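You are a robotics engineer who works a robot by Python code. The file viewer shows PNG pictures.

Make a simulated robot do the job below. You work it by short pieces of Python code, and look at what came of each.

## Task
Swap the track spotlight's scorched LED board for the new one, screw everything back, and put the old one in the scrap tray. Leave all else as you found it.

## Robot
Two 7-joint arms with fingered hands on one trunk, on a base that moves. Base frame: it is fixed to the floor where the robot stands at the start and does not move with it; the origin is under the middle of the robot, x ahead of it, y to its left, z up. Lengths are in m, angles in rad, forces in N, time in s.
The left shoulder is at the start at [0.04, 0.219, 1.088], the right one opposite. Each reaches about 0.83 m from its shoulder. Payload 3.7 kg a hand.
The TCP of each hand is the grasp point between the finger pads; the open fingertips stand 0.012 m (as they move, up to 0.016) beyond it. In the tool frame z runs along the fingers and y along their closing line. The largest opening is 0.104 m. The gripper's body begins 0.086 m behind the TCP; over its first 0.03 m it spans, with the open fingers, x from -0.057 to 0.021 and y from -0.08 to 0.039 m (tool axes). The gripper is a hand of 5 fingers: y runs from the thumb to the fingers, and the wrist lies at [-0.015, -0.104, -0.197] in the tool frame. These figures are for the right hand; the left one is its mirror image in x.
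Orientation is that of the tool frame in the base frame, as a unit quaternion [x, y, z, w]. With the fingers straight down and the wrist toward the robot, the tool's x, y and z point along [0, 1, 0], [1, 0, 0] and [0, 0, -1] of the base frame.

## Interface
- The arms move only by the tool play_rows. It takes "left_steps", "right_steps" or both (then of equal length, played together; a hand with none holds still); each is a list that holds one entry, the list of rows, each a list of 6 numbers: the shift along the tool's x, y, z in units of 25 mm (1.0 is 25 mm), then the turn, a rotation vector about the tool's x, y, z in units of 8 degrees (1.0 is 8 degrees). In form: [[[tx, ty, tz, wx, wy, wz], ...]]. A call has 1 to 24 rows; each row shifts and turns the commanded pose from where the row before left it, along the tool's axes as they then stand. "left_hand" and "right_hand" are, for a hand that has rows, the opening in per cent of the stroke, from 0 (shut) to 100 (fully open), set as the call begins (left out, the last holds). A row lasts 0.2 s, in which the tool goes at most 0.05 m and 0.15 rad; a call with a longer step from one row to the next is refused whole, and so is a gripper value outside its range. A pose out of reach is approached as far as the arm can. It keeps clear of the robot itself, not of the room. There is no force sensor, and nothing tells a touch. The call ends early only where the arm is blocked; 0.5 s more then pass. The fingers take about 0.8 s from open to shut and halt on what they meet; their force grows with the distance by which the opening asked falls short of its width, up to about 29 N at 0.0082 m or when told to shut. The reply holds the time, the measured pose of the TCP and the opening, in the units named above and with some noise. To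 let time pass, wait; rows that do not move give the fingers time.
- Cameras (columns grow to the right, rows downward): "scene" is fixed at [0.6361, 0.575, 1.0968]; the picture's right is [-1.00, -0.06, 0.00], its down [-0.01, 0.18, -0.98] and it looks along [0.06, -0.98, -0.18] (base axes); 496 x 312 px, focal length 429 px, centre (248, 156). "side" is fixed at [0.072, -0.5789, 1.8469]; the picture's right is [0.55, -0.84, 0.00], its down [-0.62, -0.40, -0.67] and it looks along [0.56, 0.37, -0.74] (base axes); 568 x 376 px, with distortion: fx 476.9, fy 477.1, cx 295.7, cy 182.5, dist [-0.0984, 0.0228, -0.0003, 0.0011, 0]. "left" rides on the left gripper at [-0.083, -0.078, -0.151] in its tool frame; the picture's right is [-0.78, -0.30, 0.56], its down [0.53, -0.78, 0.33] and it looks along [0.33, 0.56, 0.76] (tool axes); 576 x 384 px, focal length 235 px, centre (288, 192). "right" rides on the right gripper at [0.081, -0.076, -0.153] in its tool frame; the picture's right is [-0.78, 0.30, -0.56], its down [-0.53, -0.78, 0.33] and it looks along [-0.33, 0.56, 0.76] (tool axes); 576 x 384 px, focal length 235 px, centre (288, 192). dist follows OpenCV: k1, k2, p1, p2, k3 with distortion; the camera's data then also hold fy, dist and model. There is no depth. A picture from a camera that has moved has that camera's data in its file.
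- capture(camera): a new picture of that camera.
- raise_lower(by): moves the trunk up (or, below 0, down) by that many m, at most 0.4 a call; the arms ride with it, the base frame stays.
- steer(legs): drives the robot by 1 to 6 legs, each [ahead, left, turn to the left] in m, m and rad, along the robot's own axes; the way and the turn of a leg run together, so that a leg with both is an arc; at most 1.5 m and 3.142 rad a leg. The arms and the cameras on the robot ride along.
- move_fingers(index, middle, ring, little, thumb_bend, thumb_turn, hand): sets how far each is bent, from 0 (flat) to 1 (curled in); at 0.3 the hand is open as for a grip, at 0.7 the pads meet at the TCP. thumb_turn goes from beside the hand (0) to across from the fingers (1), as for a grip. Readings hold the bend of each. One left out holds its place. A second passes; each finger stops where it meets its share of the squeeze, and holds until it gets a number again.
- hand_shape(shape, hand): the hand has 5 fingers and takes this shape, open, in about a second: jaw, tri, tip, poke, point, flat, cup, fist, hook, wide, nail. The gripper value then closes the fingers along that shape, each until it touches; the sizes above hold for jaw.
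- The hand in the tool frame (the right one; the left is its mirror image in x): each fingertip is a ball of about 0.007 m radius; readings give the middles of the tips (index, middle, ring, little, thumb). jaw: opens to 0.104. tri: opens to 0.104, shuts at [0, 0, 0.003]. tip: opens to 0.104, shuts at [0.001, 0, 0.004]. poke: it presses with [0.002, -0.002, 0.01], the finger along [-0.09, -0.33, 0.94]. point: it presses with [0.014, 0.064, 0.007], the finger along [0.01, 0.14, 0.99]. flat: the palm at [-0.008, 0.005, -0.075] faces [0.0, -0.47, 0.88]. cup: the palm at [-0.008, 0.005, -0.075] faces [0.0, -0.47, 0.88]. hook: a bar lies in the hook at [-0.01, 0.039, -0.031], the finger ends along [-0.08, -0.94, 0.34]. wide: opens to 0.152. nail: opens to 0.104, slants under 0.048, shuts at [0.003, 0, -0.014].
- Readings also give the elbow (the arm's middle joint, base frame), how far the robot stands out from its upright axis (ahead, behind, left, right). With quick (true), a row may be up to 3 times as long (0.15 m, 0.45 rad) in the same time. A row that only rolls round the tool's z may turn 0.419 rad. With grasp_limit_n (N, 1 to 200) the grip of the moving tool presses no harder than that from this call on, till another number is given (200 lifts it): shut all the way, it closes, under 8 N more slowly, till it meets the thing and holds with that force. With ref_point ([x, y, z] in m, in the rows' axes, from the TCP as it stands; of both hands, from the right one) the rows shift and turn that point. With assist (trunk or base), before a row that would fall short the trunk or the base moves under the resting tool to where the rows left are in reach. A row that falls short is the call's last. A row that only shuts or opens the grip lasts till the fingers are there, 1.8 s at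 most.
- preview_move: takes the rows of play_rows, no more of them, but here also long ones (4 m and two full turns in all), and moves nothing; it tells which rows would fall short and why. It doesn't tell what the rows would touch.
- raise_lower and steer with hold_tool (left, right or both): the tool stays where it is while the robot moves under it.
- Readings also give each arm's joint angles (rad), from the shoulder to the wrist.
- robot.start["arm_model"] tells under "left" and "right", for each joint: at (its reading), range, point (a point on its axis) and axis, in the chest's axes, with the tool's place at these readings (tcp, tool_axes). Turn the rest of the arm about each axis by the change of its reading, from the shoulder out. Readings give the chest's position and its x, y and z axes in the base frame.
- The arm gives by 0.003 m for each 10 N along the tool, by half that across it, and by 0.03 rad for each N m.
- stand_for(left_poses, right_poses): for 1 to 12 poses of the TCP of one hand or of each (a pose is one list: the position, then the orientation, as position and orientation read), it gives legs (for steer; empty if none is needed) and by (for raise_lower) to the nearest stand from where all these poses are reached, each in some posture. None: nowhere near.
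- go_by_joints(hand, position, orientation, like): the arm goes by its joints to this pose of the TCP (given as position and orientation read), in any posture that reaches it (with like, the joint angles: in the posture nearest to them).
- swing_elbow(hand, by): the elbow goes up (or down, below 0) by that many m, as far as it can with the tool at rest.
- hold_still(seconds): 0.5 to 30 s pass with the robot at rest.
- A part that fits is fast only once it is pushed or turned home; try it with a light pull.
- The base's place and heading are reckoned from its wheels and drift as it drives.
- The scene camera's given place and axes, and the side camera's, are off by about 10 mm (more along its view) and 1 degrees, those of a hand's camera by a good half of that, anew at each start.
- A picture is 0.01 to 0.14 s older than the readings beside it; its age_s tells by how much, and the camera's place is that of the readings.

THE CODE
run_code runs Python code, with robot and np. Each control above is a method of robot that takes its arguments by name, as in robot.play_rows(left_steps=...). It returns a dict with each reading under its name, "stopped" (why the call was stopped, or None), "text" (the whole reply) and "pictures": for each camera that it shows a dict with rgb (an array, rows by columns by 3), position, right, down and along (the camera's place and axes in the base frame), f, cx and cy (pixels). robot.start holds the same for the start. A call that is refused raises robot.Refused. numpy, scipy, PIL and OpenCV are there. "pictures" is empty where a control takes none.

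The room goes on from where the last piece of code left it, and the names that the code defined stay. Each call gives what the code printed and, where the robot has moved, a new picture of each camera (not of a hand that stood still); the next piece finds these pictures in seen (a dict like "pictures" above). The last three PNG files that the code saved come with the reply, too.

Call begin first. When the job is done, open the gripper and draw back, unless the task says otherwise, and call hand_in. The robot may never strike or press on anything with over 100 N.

Request:
begin()

```text
The code runs in /workdir/runs/start0.
time: 0.0
left_position: [0.4584, 0.0519, 1.0405]
left_orientation: [0.707, 0.707, 0.0, -0.001]
left_finger_gap: 0.1034
left_shape: jaw
left_bend: [0.3, 0.3, 0.3, 0.3, 0.3, 0.97]
left_fingertips: [[-0.0053, 0.0576, 0.0038], [0.011, 0.0597, 0.0038], [0.0277, 0.0596, -0.0008], [0.0427, 0.0564, -0.0197], [-0.0001, -0.0593, 0.0021]]
left_joint angles: [1.66, 0.436, -1.143, 1.939, 1.143, -1.887, 1.325]
left_elbow: [0.3329, 0.3386, 1.1254]
right_position: [0.4026, -0.318, 1.0164]
right_orientation: [0.708, 0.706, 0.0, -0.001]
right_finger_gap: 0.1033
right_shape: jaw
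right_bend: [0.3, 0.3, 0.3, 0.3, 0.3, 0.97]
right_fingertips: [[0.0061, 0.0579, 0.0033], [-0.0114, 0.059, 0.0036], [-0.0286, 0.0588, 0.0], [-0.0436, 0.0572, -0.0192], [-0.0008, -0.0595, 0.0015]]
right_joint angles: [1.054, 1.258, -0.463, 2.224, -1.822, 1.716, -2.375]
right_elbow: [0.1414, -0.5191, 1.0507]
trunk travel left (down, up): [-0.325, 0.146]
robot x, y, heading: [0.0033, 0.002, 0.003]
stands out: [0.534, 0.387, 0.405, 0.596]
chest position: [0.0003, -0.0008, 1.0876]
chest axes: [[1.0, 0.0, -0.0014], [0.0, 1.0, 0.0013], [0.0014, -0.0013, 1.0]]
at 0 s; pictures: scene, right, left, side
```

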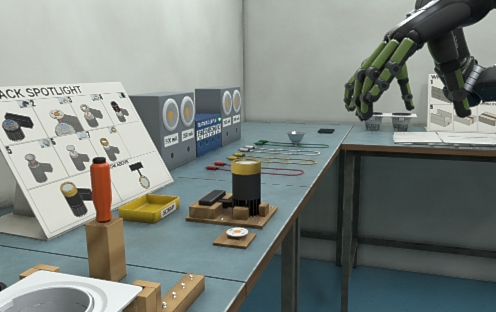

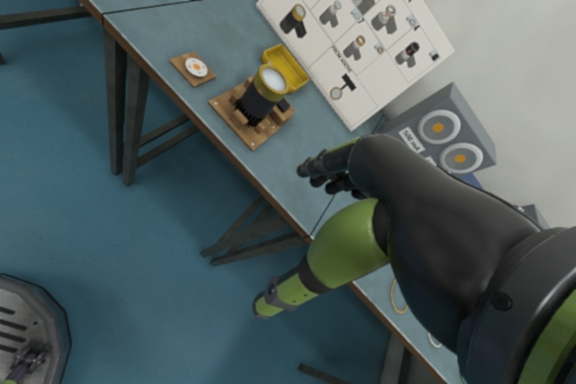

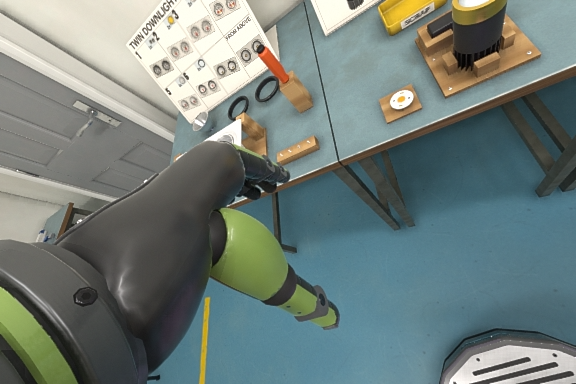

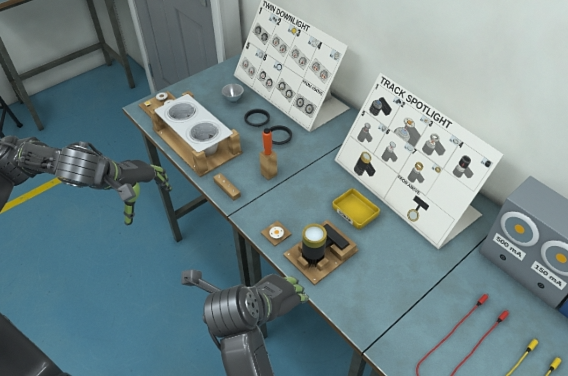

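```python
import numpy as np, cv2
from PIL import Image
print(robot.start.keys())
print({k:v for k,v in robot.start.items() if k not in('pictures','text')})
P=robot.start['pictures']
for k,p in P.items():
    print(k,{a:(b if a!='rgb' else b.shape) for a,b in p.items()})
def save(img,name,box=None,s=3):
    if isinstance(img,dict): img=img['rgb']
    if box: img=img[box[1]:box[3],box[0]:box[2]]
    im=cv2.resize(np.ascontiguousarray(img),None,fx=s,fy=s,interpolation=cv2.INTER_CUBIC)
    Image.fromarray(im).save(name)
save(P['scene'],'a.png',(0,60,300,312),4)
save(P['side'],'b.png',(230,60,520,310),4)
save(P['left'],'c.png',(200,0,576,200),3)
```

```text
dict_keys(['stopped', 'text', 'time', 'left_position', 'left_orientation', 'left_finger_gap', 'left_shape', 'left_bend', 'left_fingertips', 'left_joint angles', 'left_elbow', 'right_position', 'right_orientation', 'right_finger_gap', 'right_shape', 'right_bend', 'right_fingertips', 'right_joint angles', 'right_elbow', 'trunk travel left (down, up)', 'robot x, y, heading', 'stands out', 'chest position', 'chest axes', 'pictures', 'arm_model'])
{'stopped': None, 'time': 0.0, 'left_position': [0.4584, 0.0519, 1.0405], 'left_orientation': [0.707, 0.707, 0.0, -0.001], 'left_finger_gap': 0.1034, 'left_shape': 'jaw', 'left_bend': [0.3, 0.3, 0.3, 0.3, 0.3, 0.97], 'left_fingertips': [[-0.0053, 0.0576, 0.0038], [0.011, 0.0597, 0.0038], [0.0277, 0.0596, -0.0008], [0.0427, 0.0564, -0.0197], [-0.0001, -0.0593, 0.0021]], 'left_joint angles': [1.66, 0.436, -1.143, 1.939, 1.143, -1.887, 1.325], 'left_elbow': [0.3329, 0.3386, 1.1254], 'right_position': [0.4026, -0.318, 1.0164], 'right_orientation': [0.708, 0.706, 0.0, -0.001], 'right_finger_gap': 0.1033, 'right_shape': 'jaw', 'right_bend': [0.3, 0.3, 0.3, 0.3, 0.3, 0.97], 'right_fingertips':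 [[0.0061, 0.0579, 0.0033], [-0.0114, 0.059, 0.0036], [-0.0286, 0.0588, 0.0], [-0.0436, 0.0572, -0.0192], [-0.0008, -0.0595, 0.0015]], 'right_joint angles': [1.054, 1.258, -0.463, 2.224, -1.822, 1.716, -2.375], 'right_elbow': [0.1414, -0.5191, 1.0507], 'trunk travel left (down, up)': [-0.325, 0.146], 'robot x, y, heading': [0.0033, 0.002, 0.003], 'stands out': [0.534, 0.387, 0.405, 0.596], 'chest position': [0.0003, -0.0008, 1.0876], 'chest axes': [[1.0, 0.0, -0.0014], [0.0, 1.0, 0.0013], [0.0014, -0.0013, 1.0]], 'arm_model': {'left': {'at': [1.65928, 0.43563, -1.14406, 1.93854, 1.14319, -1.88653, 1.32453], 'range': [[-1.15192, 2.96706], [-0.40143, 2.56563], [-2.56563, 2.56563], [0.03491, 2.51327], [-2.86234, 2.86234], [-2.00713, 2.00713], [-3.00197, 3.00197]], 'point': [[0.0385, 0.152, 0.0004], [0.0385, 0.2205, 0.0004], [0.1244, 0.2607, 0.0081], [0.3318, 0.3379, 0.035], [0.3509, 0.2535, 0.0761], [0.3505, 0.0701, 0.1535], [0.3836, 0.07, 0.1097]], 'axis': [[0.0, -1.0, 0.0013], [-0.0898, 0.0013, 0.996], [-0.903, -0.422, -0.0809], [0.2557, -0.3764, -0.8905], [0.0023, 0.9213, -0.3888], [-0.7737, -0.2447, -0.5844], [-0.6029, 0.0011, 0.7978]], 'slides': [False, False, False, False, False, False, False], 'tcp': [0.4552, 0.0548, -0.0435], 'tool_axes': [[-0.0001, 1.0, -0.0015], [1.0, 0.0001, 0.0014], [0.0014, -0.0015, -1.0]]}, 'right': {'at': [1.05418, 1.25768, -0.46216, 2.22285, -1.82247, 1.71601, -2.37504], 'range': [[-1.15192, 2.96706], [-0.40143, 2.56563], [-2.56563, 2.56563], [0.03491, 2.51327], [-2.86234, 2.86234], [-2.00713, 2.00713], [-3.00197, 3.00197]], 'point': [[0.0385, -0.1492, 0.0008], [0.0385, -0.2177, 0.0009], [0.064, -0.3083, -0.0134], [0.1397, -0.5168, -0.0354], [0.1989, -0.4659, 0.0201], [0.2947, -0.3291, 0.1284], [0.3279, -0.3292, 0.0846]], 'axis': [[0.0, -1.0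, 0.0013], [-0.4927, -0.0011, -0.8702], [0.268, -0.9516, -0.1505], [-0.5213, -0.2746, 0.808], [0.4813, 0.6872, 0.5442], [-0.5526, 0.7198, -0.4201], [0.6036, -0.0019, -0.7973]], 'slides': [False, False, False, False, False, False, False], 'tcp': [0.3996, -0.3145, -0.0686], 'tool_axes': [[0.0005, 1.0, -0.002], [1.0, -0.0005, 0.0023], [0.0023, -0.002, -1.0]]}}}
scene {'position': array([0.6361, 0.575 , 1.0968]), 'right': array([-0.9982, -0.0599,  0.    ]), 'down': array([-0.0109,  0.182 , -0.9832]), 'along': array([ 0.0588, -0.9815, -0.1824]), 'f': 428.6, 'cx': 248.0, 'cy': 156.0, 'age_s': 0.042, 'rgb': (312, 496, 3)}
right {'position': array([ 0.3281, -0.2355,  1.171 ]), 'right': array([ 0.297 , -0.7762,  0.5563]), 'down': array([-0.7767, -0.5351, -0.3321]), 'along': array([ 0.5555, -0.3335, -0.7617]), 'f': 235.0, 'cx': 288.0, 'cy': 192.0, 'age_s': 0.045, 'rgb': (384, 576, 3)}
left {'position': array([ 0.3813, -0.0302,  1.1923]), 'right': array([-0.2972, -0.7759, -0.5563]), 'down': array([-0.7778,  0.5348, -0.3302]), 'along': array([ 0.5537,  0.3345, -0.7625]), 'f': 235.0, 'cx': 288.0, 'cy': 192.0, 'age_s': 0.046, 'rgb': (384, 576, 3)}
side {'position': array([ 0.072 , -0.5789,  1.8469]), 'right': array([ 0.5467, -0.8373,  0.    ]), 'down': array([-0.6183, -0.4038, -0.6743]), 'along': array([ 0.5646,  0.3687, -0.7385]), 'f': 476.9, 'cx': 295.7, 'cy': 182.5, 'fy': 477.1, 'dist': array([-0.0984,  0.0228, -0.0003,  0.0011,  0.    ]), 'model': 'radial', 'age_s': 0.073, 'rgb': (376, 568, 3)}
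at 0 s; pictures: a.png, b.png, c.png
```

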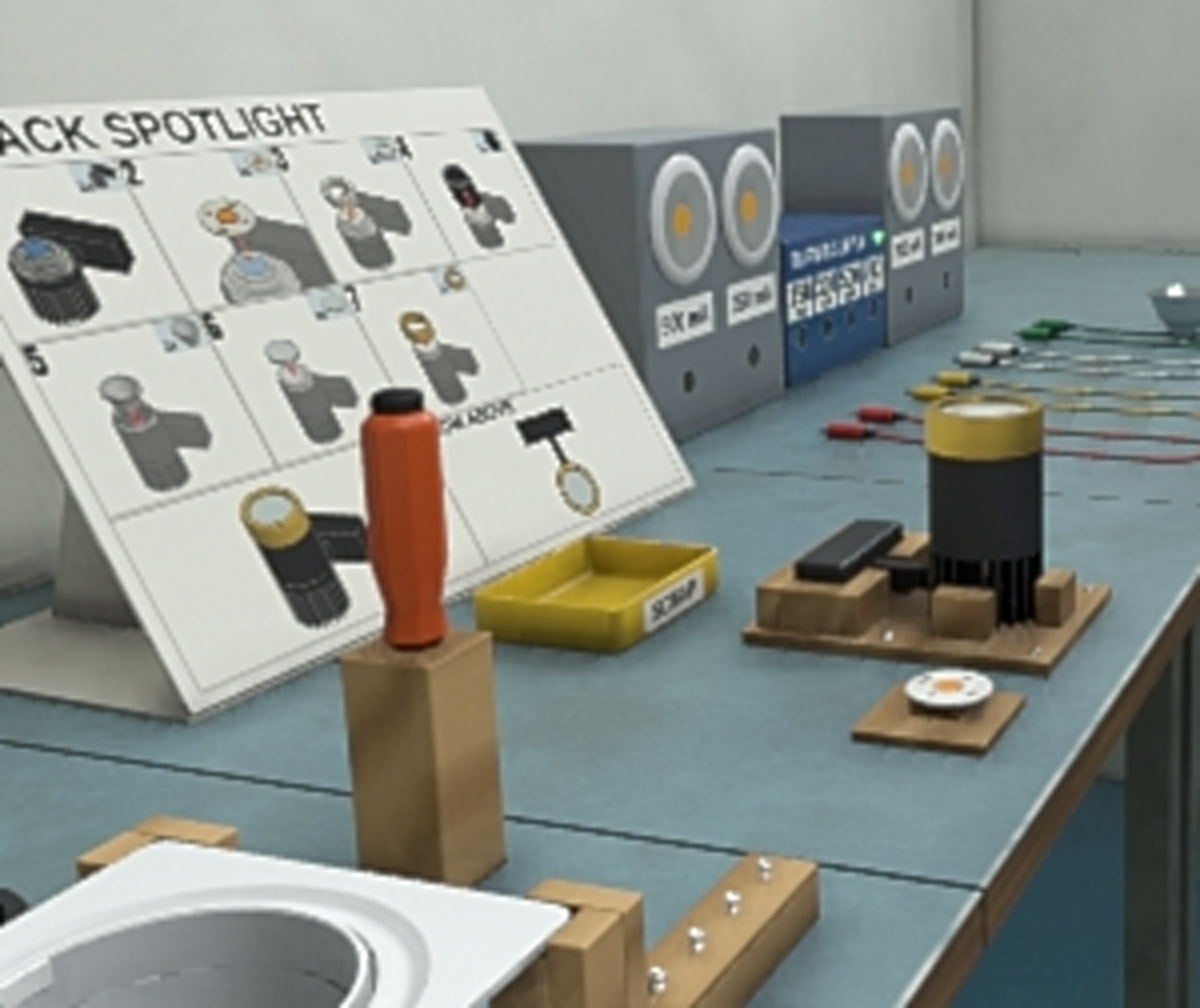

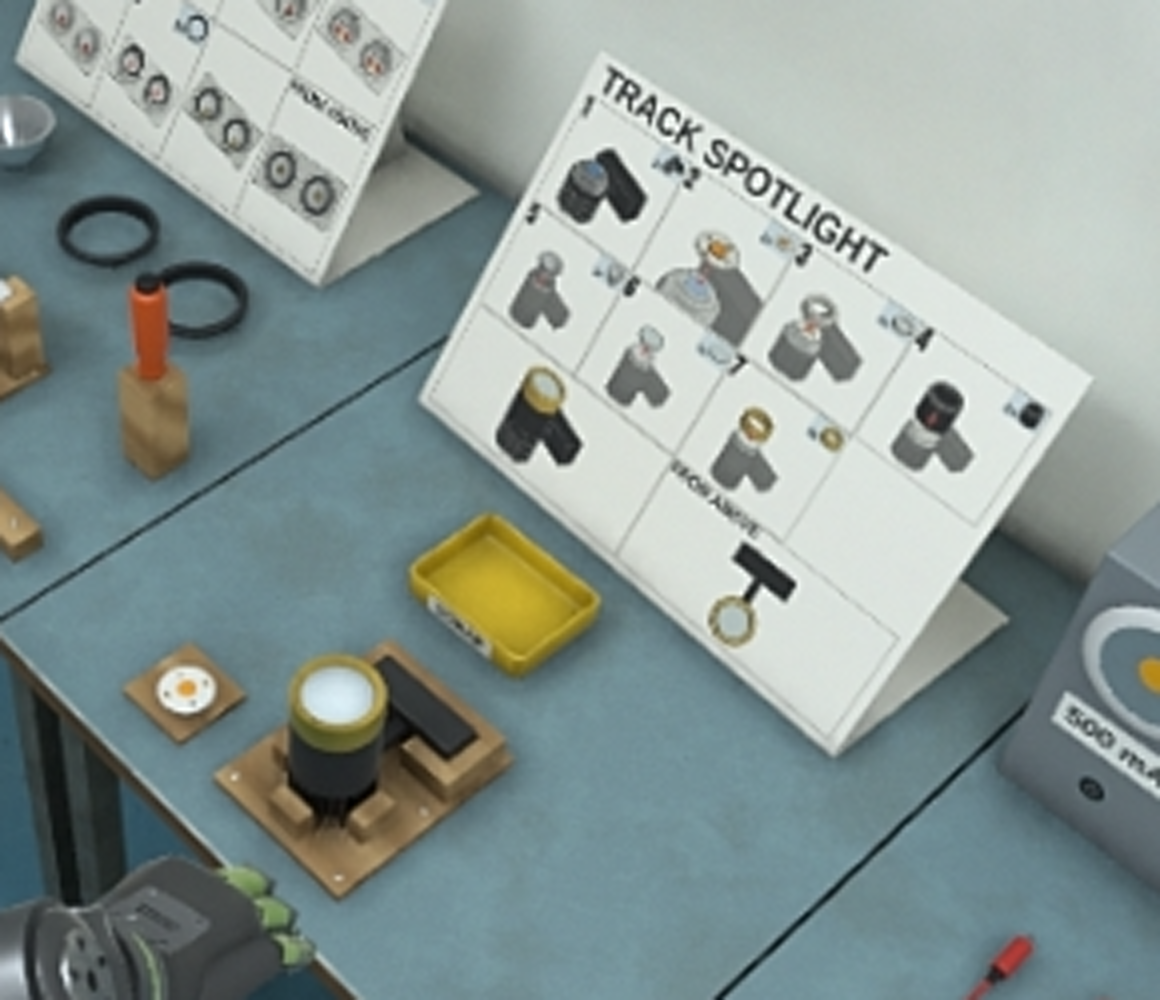

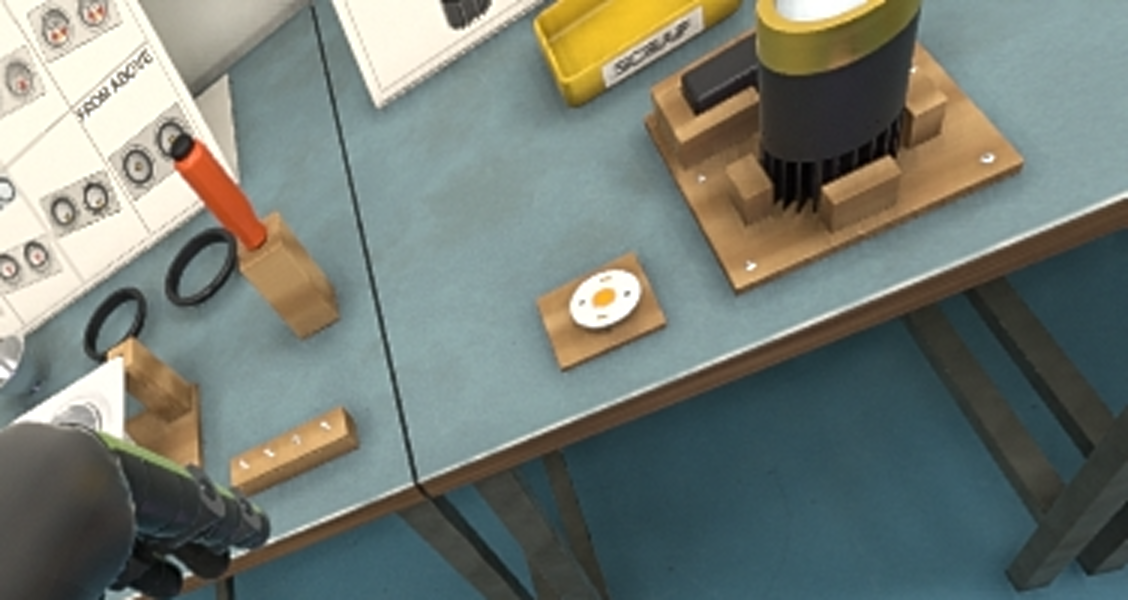

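```python
from scipy.spatial.transform import Rotation as Rot
np.set_printoptions(precision=4,suppress=True,linewidth=160)
def ray(p,u,v):
    fx=p['f'];fy=p.get('fy',fx)
    if 'dist' in p:
        K=np.array([[fx,0,p['cx']],[0,fy,p['cy']],[0,0,1.]])
        x,y=cv2.undistortPoints(np.array([[[u,v]]],float),K,np.array(p['dist'],float))[0,0]
    else: x=(u-p['cx'])/fx;y=(v-p['cy'])/fy
    d=x*np.array(p['right'])+y*np.array(p['down'])+np.array(p['along'])
    return np.array(p['position'],float),d/np.linalg.norm(d)
def proj(p,X):
    X=np.atleast_2d(X)-np.array(p['position'])
    z=X@p['along'];x=X@p['right']/z;y=X@p['down']/z
    if 'dist' in p:
        k1,k2,p1,p2,k3=p['dist'];r2=x*x+y*y;f=1+k1*r2+k2*r2*r2+k3*r2**3
        x,y=x*f+2*p1*x*y+p2*(r2+2*x*x),y*f+p1*(r2+2*y*y)+2*p2*x*y
    return np.stack([x*p['f']+p['cx'],y*p.get('fy',p['f'])+p['cy']],-1).squeeze()
def tri(obs):
    A=np.zeros((3,3));b=np.zeros(3)
    for p,u,v in obs:
        o,d=ray(p,u,v);M=np.eye(3)-np.outer(d,d);A+=M;b+=M@o
    X=np.linalg.solve(A,b)
    return X,[np.round(proj(p,X)-[u,v],1) for p,u,v in obs]
def onz(p,u,v,z):
    o,d=ray(p,u,v);return o+d*(z-o[2])/d[2]
print('new board',tri([(P['scene'],237.5,232),(P['side'],276.5,232),(P['left'],401.5,99.5),(P['right'],197,67)]))
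print('new board hands',tri([(P['left'],401.5,99.5),(P['right'],197,67)]))
print('top',tri([(P['scene'],246,162),(P['side'],314.5,234),(P['right'],272,79)]))
print('tray',tri([(P['scene'],150,203),(P['side'],356,207)]))
print('seam edge',tri([(P['scene'],246,282),(P['side'],229,216),(P['left'],339,161)]))
print('sheet bl',tri([(P['scene'],48,239),(P['side'],335,160),(P['left'],326,35)]))
print('sheet br',tri([(P['scene'],173,181),(P['side'],438.5,248.5),(P['right'],351,130)]))
print('sheet tr',tri([(P['scene'],120,82),(P['side'],503,154),(P['right'],456,51)]))
print('driver top',tri([(P['scene'],99,159),(P['side'],267,130),(P['left'],260,49)]))
```

```text
new board (array([ 0.6841, -0.1287,  0.8282]), [array([7.2, 2.2]), array([ 3.3, -1.8]), array([-5.8, -3.3]), array([-2.2,  3. ])])
new board hands (array([ 0.6684, -0.1313,  0.8423]), [array([-0.9, -4.5]), array([-3.5,  2.5])])
top (array([ 0.6778, -0.2449,  0.925 ]), [array([5.8, 3.8]), array([ 2.6, -4.9]), array([0.3, 0.1])])
tray (array([ 0.8773, -0.2588,  0.8336]), [array([5.1, 3.8]), array([ 1.8, -4.3])])
seam edge (array([0.6617, 0.0186, 0.8094]), [array([7.5, 3.3]), array([2.6, 0.3]), array([-4.4, -2.2])])
sheet bl (array([ 1.0174, -0.1146,  0.8092]), [array([6.5, 4.3]), array([ 2.2, -0.9]), array([-3.9, -0.7])])
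sheet br (array([ 0.8863, -0.5035,  0.8195]), [array([4.4, 3.1]), array([ 2. , -5.8]), array([-0.2,  0.9])])
sheet tr (array([ 1.0305, -0.5535,  1.0742]), [array([4.9, 3.2]), array([ 2.7, -5.7]), array([-2.4, -0.5])])
driver top (array([0.8611, 0.0222, 0.9788]), [array([6.8, 6.6]), array([ 2.5, -0.4]), array([-6. , -1.7])])
at 0 s; pictures: none, as the robot has not moved
```

```python
from scipy.optimize import least_squares
AM=robot.start['arm_model']
def fk(hand,q,full=False):
    m=AM[hand];R=np.eye(3);t=np.zeros(3);pts=[];axs=[]
    for i in range(7):
        a=np.array(m['axis'][i]);a=a/np.linalg.norm(a);p=np.array(m['point'][i])
        pts.append(R@p+t);axs.append(R@a)
        Ri=cv2.Rodrigues(a*(q[i]-m['at'][i]))[0]
        t=R@(p-Ri@p)+t;R=R@Ri
    T=R@np.array(m['tcp'])+t;Rt=R@np.array(m['tool_axes']).T
    return (T,Rt,np.array(pts),np.array(axs)) if full else (T,Rt)
def ik(hand,p,R,q0,it=60):
    q=np.array(q0,float);rg=np.array(AM[hand]['range']);lo=rg[:,0]+.05;hi=rg[:,1]-.05
    for k in range(it):
        T,Rt,pts,axs=fk(hand,q,True)
        e=np.r_[p-T,0.3*cv2.Rodrigues(R@Rt.T)[0].ravel()]
        if np.linalg.norm(e)<3e-4: return q,True
        J=np.vstack([np.cross(axs,T-pts).T,0.3*axs.T])
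        w=np.ones(7)
        for _ in range(2):
            dq=w*(J.T@np.linalg.solve((J*w)@J.T+1e-4*np.eye(6),e))
            w[((q<=lo+1e-6)&(dq<0))|((q>=hi-1e-6)&(dq>0))]=1e-6
        q=np.clip(q+dq*min(1,0.3/(np.abs(dq).max()+1e-9)),lo,hi)
    return q,False
R0=np.array([[0,1,0],[1,0,0],[0,0,-1.]])
def Rz(a): return Rot.from_euler('z',a,degrees=True).as_matrix()
def Rdown(yaw): return Rz(yaw)@R0
for hand in ['right']:
  for x in [0.40,0.47,0.54]:
    for y in [-0.25,-0.12,0.0]:
      out=[]
      for z in [-0.12,-0.2,-0.28]:
        q,ok=ik(hand,np.array([x,y,z]),Rdown(30),AM[hand]['at'],200)
        res=[]
        for s in(-1,1):
            qq=q;a=30
            while abs(a)<250:
                q2,ok2=ik(hand,np.array([x,y,z]),Rdown(a+s*10),qq)
                if not ok2:break
                qq=q2;a+=s*10
            res.append(a)
        out.append((z,ok,res))
      print(x,y,out)
```

```text
0.4 -0.25 [(-0.12, True, [-250, 30]), (-0.2, True, [-250, 30]), (-0.28, True, [-250, 40])]
0.4 -0.12 [(-0.12, True, [-250, 50]), (-0.2, True, [-250, 50]), (-0.28, True, [-250, 60])]
0.4 0.0 [(-0.12, True, [-250, 70]), (-0.2, True, [-250, 70]), (-0.28, True, [-250, 70])]
0.47 -0.25 [(-0.12, True, [-250, 30]), (-0.2, True, [-250, 30]), (-0.28, True, [-250, 30])]
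0.47 -0.12 [(-0.12, True, [-250, 50]), (-0.2, True, [-250, 50]), (-0.28, True, [-250, 50])]
0.47 0.0 [(-0.12, True, [-120, 60]), (-0.2, True, [-250, 60]), (-0.28, True, [-250, 60])]
0.54 -0.25 [(-0.12, False, [-130, 30]), (-0.2, True, [-160, 30]), (-0.28, True, [-170, 30])]
0.54 -0.12 [(-0.12, True, [-120, 40]), (-0.2, True, [-140, 40]), (-0.28, True, [-140, 40])]
0.54 0.0 [(-0.12, True, [-90, 50]), (-0.2, True, [-100, 50]), (-0.28, True, [-90, 50])]
at 0 s; pictures: none, as the robot has not moved
```

```python
print(onz(P['right'],70,330,0.25),onz(P['right'],70,330,0.1))
r=robot.raise_lower(by=0.11);print(r['text'])
r=robot.steer(legs=[[0.215,-0.02,0],[0,0,-0.325]]);print(r['text'])
```

```text
[ 0.218  -0.1903  0.25  ] [ 0.2    -0.1829  0.1   ]
time: 2.0
left_position: [0.4577, 0.0514, 1.1517]
left_orientation: [0.707, 0.707, -0.001, -0.002]
left_finger_gap: 0.1034
left_shape: jaw
left_bend: [0.3, 0.3, 0.3, 0.3, 0.3, 0.97]
left_fingertips: [[-0.0053, 0.0576, 0.0038], [0.011, 0.0597, 0.0038], [0.0277, 0.0596, -0.0008], [0.0427, 0.0564, -0.0197], [-0.0001, -0.0593, 0.0021]]
left_joint angles: [1.662, 0.436, -1.145, 1.941, 1.147, -1.888, 1.328]
left_elbow: [0.3323, 0.3378, 1.2337]
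right_position: [0.4032, -0.3191, 1.1261]
right_orientation: [0.708, 0.706, -0.001, -0.001]
right_finger_gap: 0.1033
right_shape: jaw
right_bend: [0.3, 0.3, 0.3, 0.3, 0.3, 0.97]
right_fingertips: [[0.0061, 0.0579, 0.0033], [-0.0114, 0.059, 0.0036], [-0.0286, 0.0588, 0.0], [-0.0436, 0.0572, -0.0192], [-0.0008, -0.0595, 0.0015]]
right_joint angles: [1.065, 1.264, -0.473, 2.222, -1.817, 1.712, -2.374]
right_elbow: [0.1406, -0.5209, 1.1604]
trunk travel left (down, up): [-0.435, 0.036]
robot x, y, heading: [0.0033, 0.002, 0.003]
stands out: [0.534, 0.319, 0.405, 0.596]
chest position: [0.0028, -0.0013, 1.1958]
chest axes: [[1.0, 0.0, -0.002], [0.0, 1.0, 0.0013], [0.002, -0.0013, 1.0]]
time: 5.3
left_position: [0.6642, -0.1088, 1.1531]
left_orientation: [0.808, 0.589, 0.0, -0.002]
left_finger_gap: 0.1034
left_shape: jaw
left_bend: [0.3, 0.3, 0.3, 0.3, 0.3, 0.97]
left_fingertips: [[-0.0053, 0.0576, 0.0038], [0.011, 0.0597, 0.0038], [0.0277, 0.0596, -0.0008], [0.0427, 0.0564, -0.0197], [-0.0001, -0.0593, 0.0021]]
left_joint angles: [1.663, 0.435, -1.143, 1.939, 1.147, -1.888, 1.326]
left_elbow: [0.6299, 0.2006, 1.2301]
right_position: [0.4972, -0.4438, 1.1262]
right_orientation: [0.808, 0.589, 0.001, -0.001]
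right_finger_gap: 0.1033
right_shape: jaw
right_bend: [0.3, 0.3, 0.3, 0.3, 0.3, 0.97]
right_fingertips: [[0.0061, 0.0579, 0.0033], [-0.0114, 0.059, 0.0036], [-0.0286, 0.0588, 0.0], [-0.0436, 0.0572, -0.0192], [-0.0008, -0.0595, 0.0015]]
right_joint angles: [1.065, 1.264, -0.471, 2.222, -1.815, 1.712, -2.374]
right_elbow: [0.1884, -0.5571, 1.1609]
trunk travel left (down, up): [-0.434, 0.037]
robot x, y, heading: [0.211, -0.0189, -0.31]
stands out: [0.534, 0.319, 0.404, 0.596]
chest position: [0.2132, -0.0215, 1.1963]
chest axes: [[0.9521, -0.3057, -0.0018], [0.3057, 0.9521, 0.0015], [0.0012, -0.002, 1.0]]
at 5 s; pictures: scene, right, left, side
```

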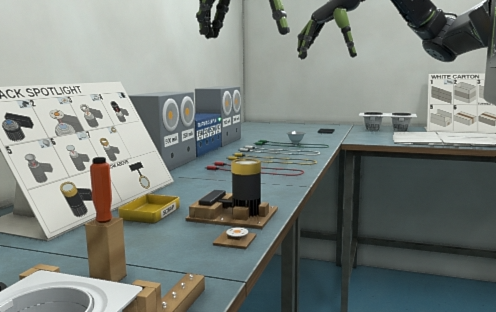

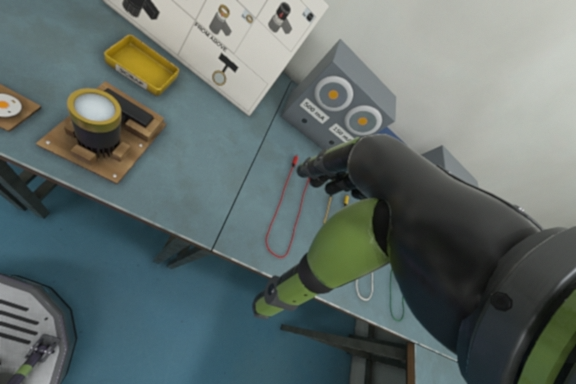

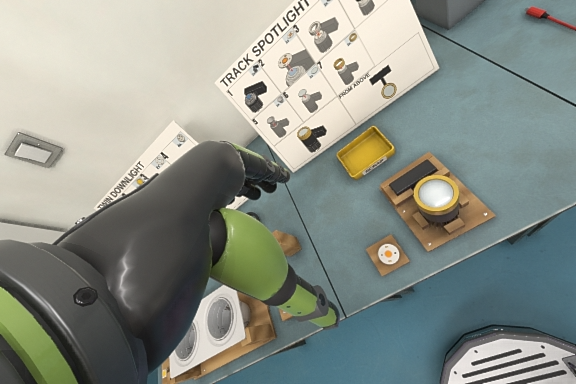

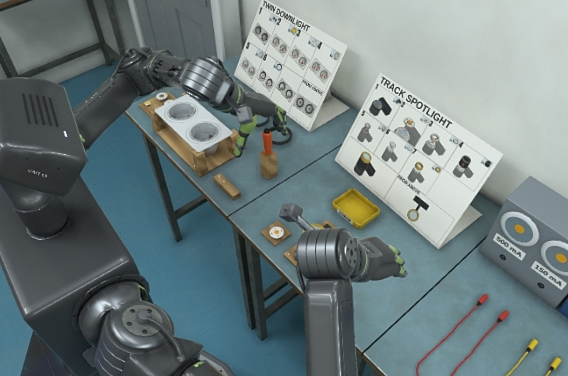

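```python
LAST=r; CMD={}
def meas(hand,r=None):
    r=r or LAST
    return np.array(r[hand+'_position']),Rot.from_quat(r[hand+'_orientation']).as_matrix()
def sync(hand): CMD[hand]=meas(hand)
sync('left');sync('right')
def mkrows(p0,Ra,wps,step=0.03,astep=0.12):
    rows=[];p,R=p0.copy(),Ra.copy();poses=[]
    for p1,R1 in wps:
        p1=np.array(p1,float);rv=Rot.from_matrix(R.T@R1).as_rotvec()
        n=max(1,int(np.ceil(max(np.linalg.norm(p1-p)/step,np.linalg.norm(rv)/astep)-1e-6)))
        ps,Rs=p.copy(),R.copy()
        for i in range(1,n+1):
            pn=ps+(p1-ps)*i/n;Rn=Rs@Rot.from_rotvec(rv*i/n).as_matrix()
            rows.append([float(x) for x in np.r_[R.T@(pn-p)/0.025,np.degrees(Rot.from_matrix(R.T@Rn).as_rotvec())/8]])
            p,R=pn,Rn;poses.append((p,R))
    return rows,poses
def err(hand):
    p,R=meas(hand);pc,Rc=CMD[hand]
    return (p-pc)*1000,np.degrees(Rot.from_matrix(R@Rc.T).as_rotvec())
def path(hand,wps,step=0.03,astep=0.12,grip=None,quiet=False,**kw):
    global LAST
    rows,poses=mkrows(*CMD[hand],wps,step,astep)
    for i in range(0,len(rows),24):
        a={hand+'_steps':[rows[i:i+24]]}
        if grip is not None and i==0:a[hand+'_hand']=float(grip)
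        LAST=robot.play_rows(**a,**kw)
        CMD[hand]=poses[min(i+24,len(rows))-1]
        if LAST['stopped']:
            print('STOPPED',LAST['stopped']);print(LAST['text'][:400]);sync(hand);return False
    e=err(hand)
    if not quiet: print(hand,'at',np.round(meas(hand)[0],4),'err mm',np.round(e[0],1),'deg',np.round(e[1],2),'gap',LAST[hand+'_finger_gap'])
    return True
def goto(hand,p=None,R=None,**kw):
    return path(hand,[(CMD[hand][0] if p is None else p,CMD[hand][1] if R is None else R)],**kw)
def prev(hand,wps):
    rows,_=mkrows(*CMD[hand],wps,0.3,0.6)
    return robot.preview_move(**{hand+'_steps':[rows]})['text']
def chest():
    return np.array(LAST['chest position']),np.array(LAST['chest axes']).T
def ikw(hand,p,R,q0=None):
    c,C=chest();return ik(hand,C.T@(np.array(p)-c),C.T@R,LAST[hand+'_joint angles'] if q0 is None else q0,150)
CT={};
for h in('left','right'):
    p,R=meas(h,robot.start);c=P[h]
    CT[h]=(R.T@(c['position']-p),R.T@np.array([c['right'],c['down'],c['along']]).T)
    print(h,CT[h])
H=-17.8
def Rax(ax,a): return Rot.from_rotvec(np.array(ax,float)/np.linalg.norm(ax)*np.radians(a)).as_matrix()
EX=Rz(H)@[1,0,0];EY=Rz(H)@[0,1,0];EZ=np.array([0,0,1.])
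def campose(hand,p,R):
    Rc=R@CT[hand][1]
    return dict(position=p+R@CT[hand][0],right=Rc[:,0],down=Rc[:,1],along=Rc[:,2],f=235.,cx=288.,cy=192.)
S0=np.array([1.017,-0.115,0.815]);SU=np.array([-0.131,-0.389,0]);SV=np.array([0.144,-0.05,0.255]);SN=np.cross(SU,SV);SN/=np.linalg.norm(SN);print(SN)
R=Rax(EY,-25)@Rdown(H-10)
cam=S0+0.4*SU+0.62*SV+0.27*SN
p=cam-R@CT['left'][0];print(p,(p-S0)@SN,[(p+R@np.array(t)-S0)@SN for t in LAST['left_fingertips']])
print(proj(campose('left',p,R),[S0,S0+SU,S0+SV,S0+SU+SV]))
print(ikw('left',p,R));print(prev('left',[(p,R)]))
```

```text
left (array([-0.0819, -0.0773, -0.1518]), array([[-0.7767,  0.5343,  0.3334],
       [-0.2964, -0.7773,  0.5548],
       [ 0.5556,  0.3321,  0.7622]]))
right (array([ 0.0825, -0.075 , -0.1544]), array([[-0.7746, -0.5378, -0.333 ],
       [ 0.2984, -0.7747,  0.5575],
       [-0.5578,  0.3324,  0.7604]]))
[-0.8135  0.2739  0.5131]
[ 0.9939 -0.2083  1.0122] 0.09447115281028637 [np.float64(0.05983388050414524), np.float64(0.05727645502226905), np.float64(0.05971247835502697), np.float64(0.0758494117101032), np.float64(0.12562909951171408)]
[[ 341.2075  367.9617]
 [ 736.4642  126.1631]
 [ 189.3793  186.5269]
 [ 472.563  -118.4655]]
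(array([ 1.4357,  0.0035, -1.3323,  0.4622,  0.7471, -0.5689,  0.553 ]), True)
every row is in reach
left fingertips at the last pose, as now bent (base frame): [[1.037, -0.238, 1.034], [1.046, -0.224, 1.035], [1.053, -0.208, 1.04], [1.05, -0.191, 1.057], [0.946, -0.182, 0.986]]
at 5 s; pictures: scene, side
```

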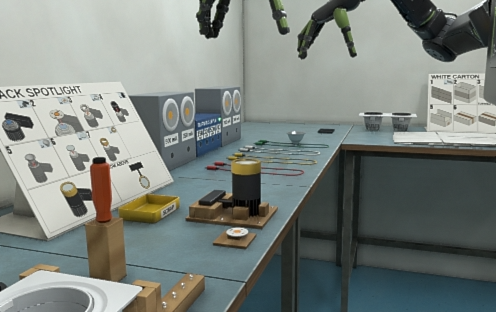

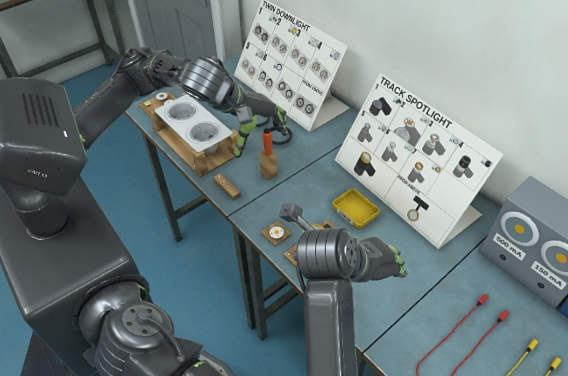

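```python
VIEWS=[]
def cap(c,keep=True):
    p=robot.capture(camera=c)['pictures'][c]
    if keep: VIEWS.append((c,p))
    return p
L0=cap('left');R0pic=cap('right')
goto('left',p+0.015*SN,R)
L1=cap('left')
save(L1,'a.png',(200,0,576,330),4)
```

```text
left at [ 0.9794 -0.205   1.023 ] err mm [-2.3 -0.8  3.1] deg [ 0.19  0.14 -0.  ] gap 0.1036
at 9 s; pictures: scene, left, side, a.png
```

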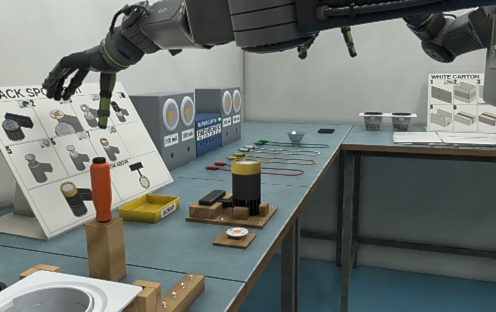

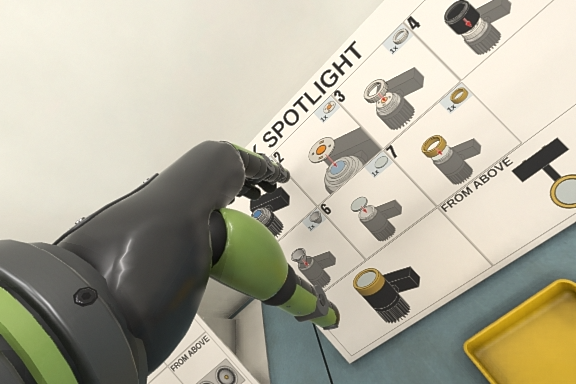

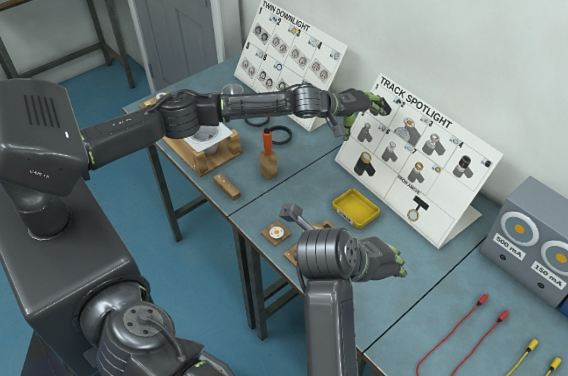

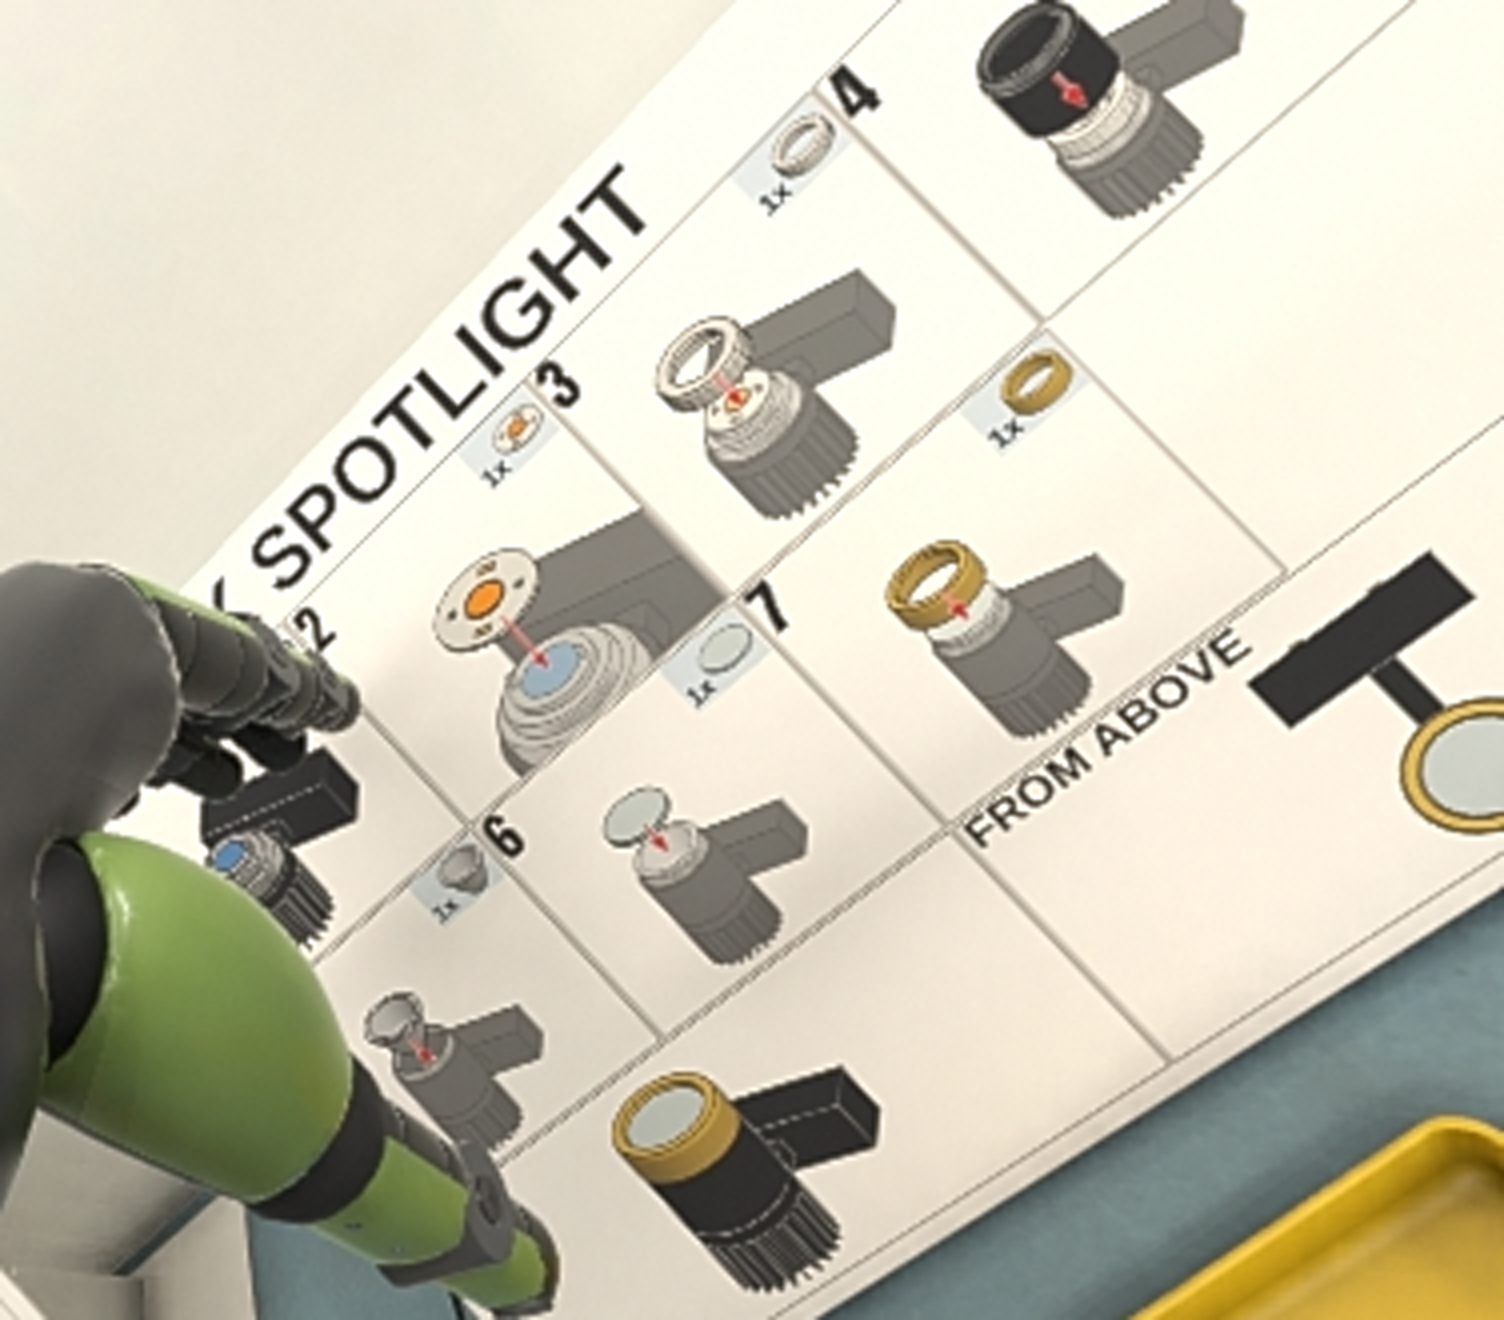

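```python
print(onz(P['side'],310,131,0.815))
def avg(c,n=4):
    ps=[cap(c,False) for _ in range(n)]
    p=dict(ps[-1]);p['rgb']=np.mean([q['rgb'].astype(float) for q in ps],0).round().astype(np.uint8)
    for k in('position','right','down','along'):p[k]=np.mean([q[k] for q in ps],0)
    return p
def rect(p,O,U,V,w,h,name=None):
    uu,vv=np.meshgrid(np.linspace(0,1,w),np.linspace(0,1,h))
    X=O+uu.reshape(-1,1)*U+vv.reshape(-1,1)*V
    m=proj(p,X).astype(np.float32).reshape(h,w,2)-0.5
    im=cv2.remap(p['rgb'],m[...,0],m[...,1],cv2.INTER_CUBIC)
    if name:Image.fromarray(im).save(name)
    return im
L1=avg('left')
rect(L1,S0+SV,SU,-SV*0.8,1600,930,'a.png')
goto('left',CMD['left'][0]+0.085*EY+[0,0,0.01])
L2=avg('left');VIEWS.append(('left',L2))
rect(L2,S0+SV-0.05*SU,SU*0.6,-SV*0.75,1200,1090,'b.png')
```

```text
[1.0763 0.0214 0.815 ]
left at [ 1.0071 -0.124   1.0287] err mm [-0.5 -0.8 -1.2] deg [ 0.19  0.14 -0.  ] gap 0.1036
at 10 s; pictures: scene, left, side, a.png, b.png
```

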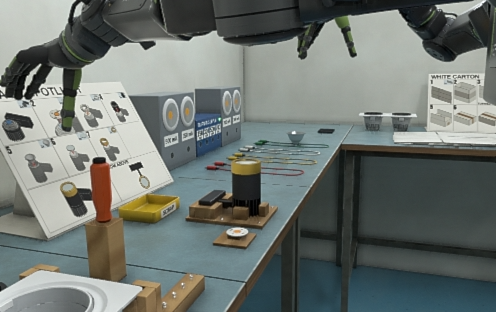

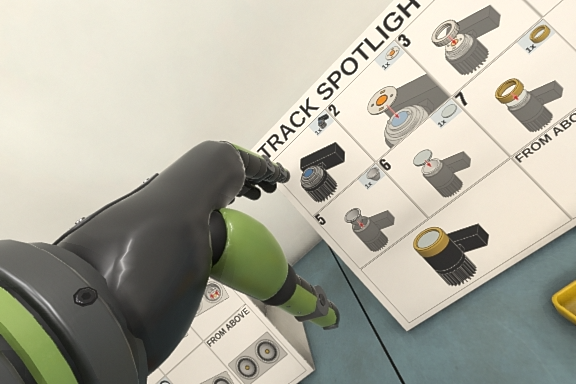

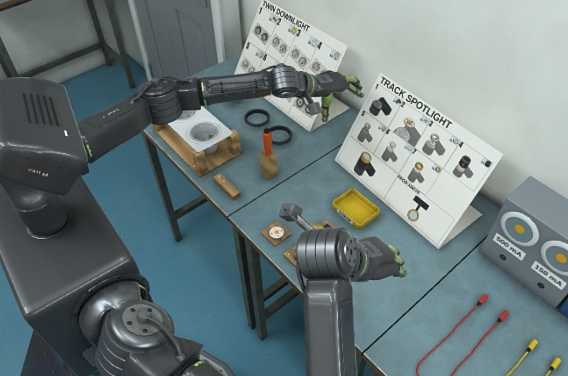

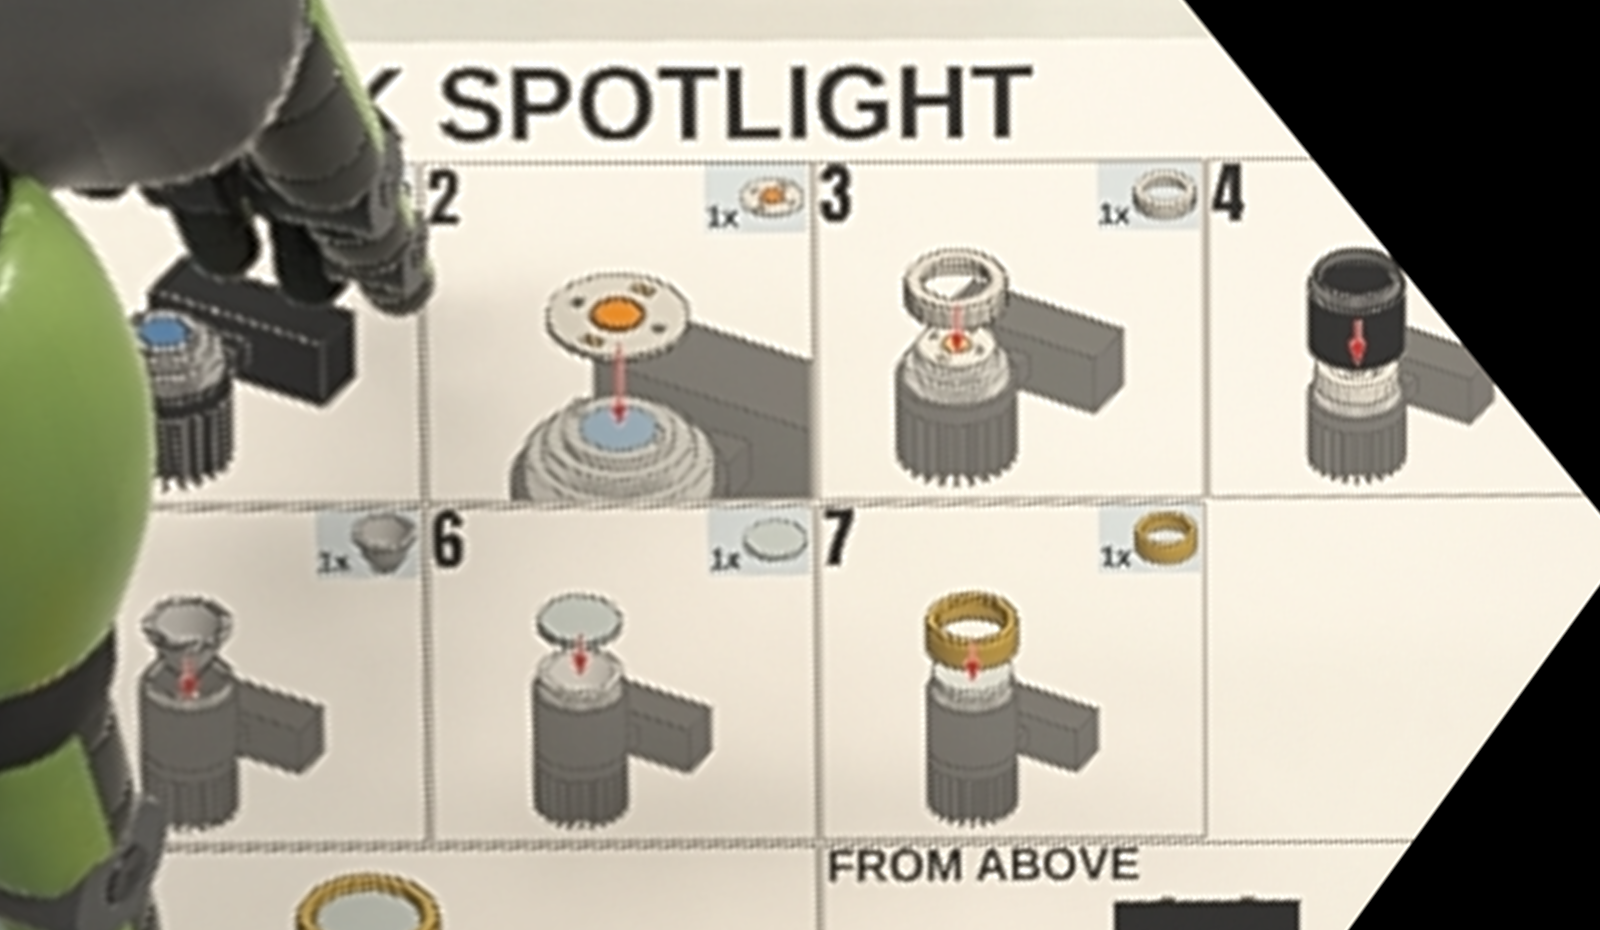

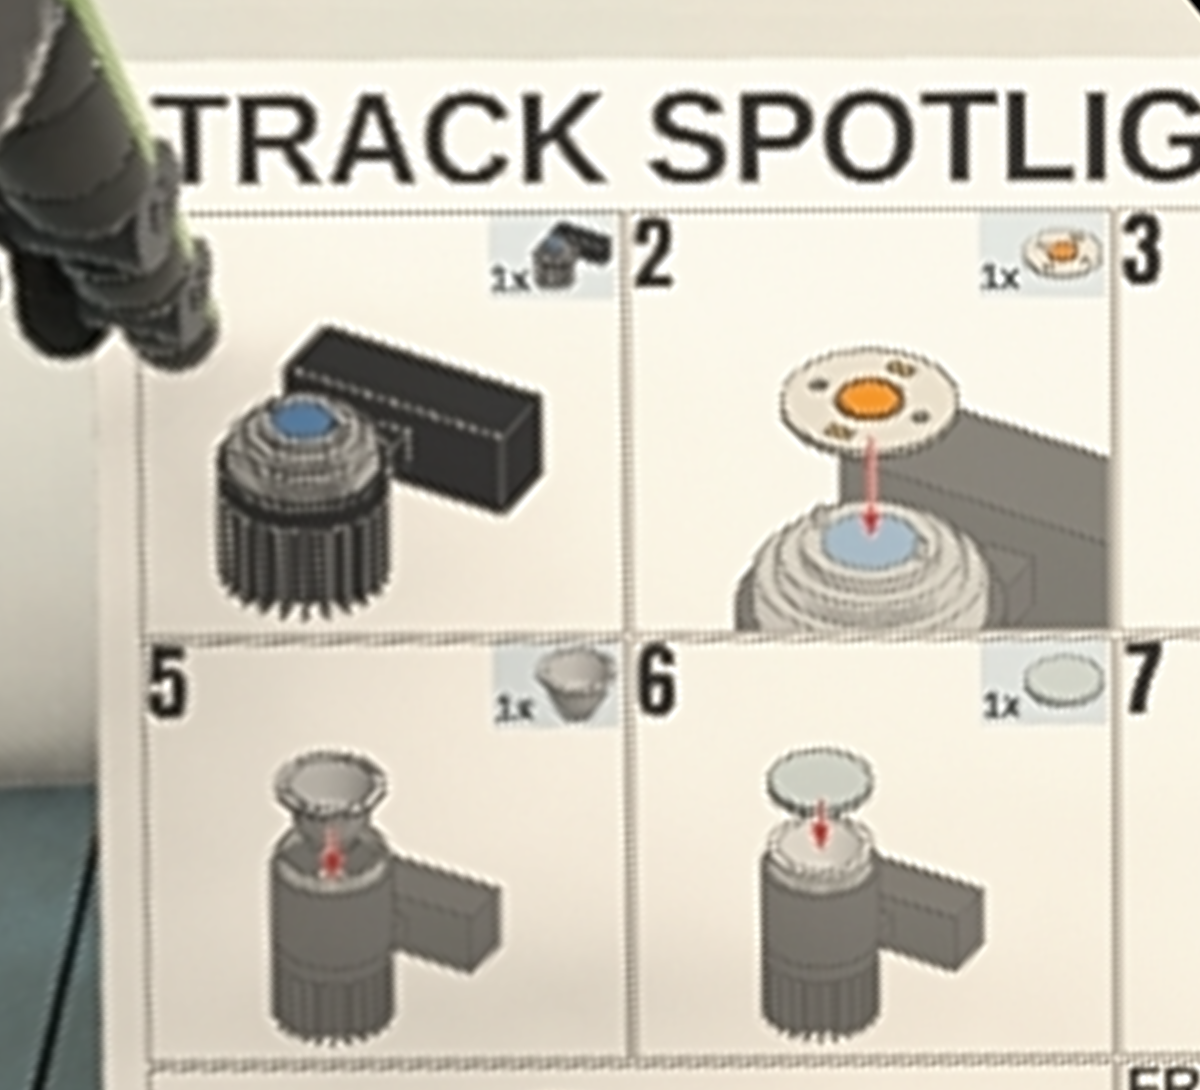

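```python
LAMP=np.array([0.672,-0.245,0.87])
def lookpose(hand,X,R,uv,dist):
    c=campose(hand,np.zeros(3),R);o,d=ray(c,*uv)
    return np.array(X)-d*dist-o
CAL=[]
def shot(c,n=3):
    p=avg(c,n);t,R=CT[c]
    Rc=np.array([p['right'],p['down'],p['along']]).T
    u,_,vt=np.linalg.svd(Rc);Rc=u@vt
    p['Rt']=Rc@R.T;p['pt']=p['position']-p['Rt']@t;p['cam']=c
    return p
X=np.array([0.68,-0.21,0.83])
plan=[(Rdown(H),(400,180),0.33),(Rdown(H-45),(420,170),0.33),(Rax(EX,20)@Rdown(H-30),(430,200),0.29),(Rax(EY,-20)@Rdown(H+15),(420,220),0.30)]
for R,uv,d in plan:
    p=lookpose('left',X,R,uv,d);print(p,ikw('left',p,R)[1],min((p+R@np.array(t))[2] for t in LAST['left_fingertips']))
goto('left',[0.85,-0.13,1.10],Rax(EY,-10)@Rdown(H))
for i,(R,uv,d) in enumerate(plan[:2]):
    p=lookpose('left',X,R,uv,d);p[2]=max(p[2],0.985)
    goto('left',p,R);robot.hold_still(seconds=0.5);CAL.append(shot('left'));save(CAL[-1],f'v{i}.png',(250,0,576,384),3)
```

```text
[ 0.6561 -0.0963  0.9788] True 0.9749715688261648
[ 0.7667 -0.1037  0.9774] True 0.9735533021008499
[ 0.7413 -0.1744  0.9805] True 0.9654693457791589
[ 0.6413 -0.1041  0.9516] True 0.9300860474650474
left at [ 0.8495 -0.1305  1.1009] err mm [-0.5 -0.5  0.9] deg [ 0.   -0.1  -0.16] gap 0.1036
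left at [ 0.6554 -0.0933  0.9856] err mm [-0.7  3.   0.6] deg [-0.07  0.09 -0.02] gap 0.1036
left at [ 0.7654 -0.1039  0.984 ] err mm [-1.3 -0.2 -1. ] deg [-0.03  0.11 -0.13] gap 0.1036
at 18 s; pictures: scene, left, side, v0.png, v1.png
```

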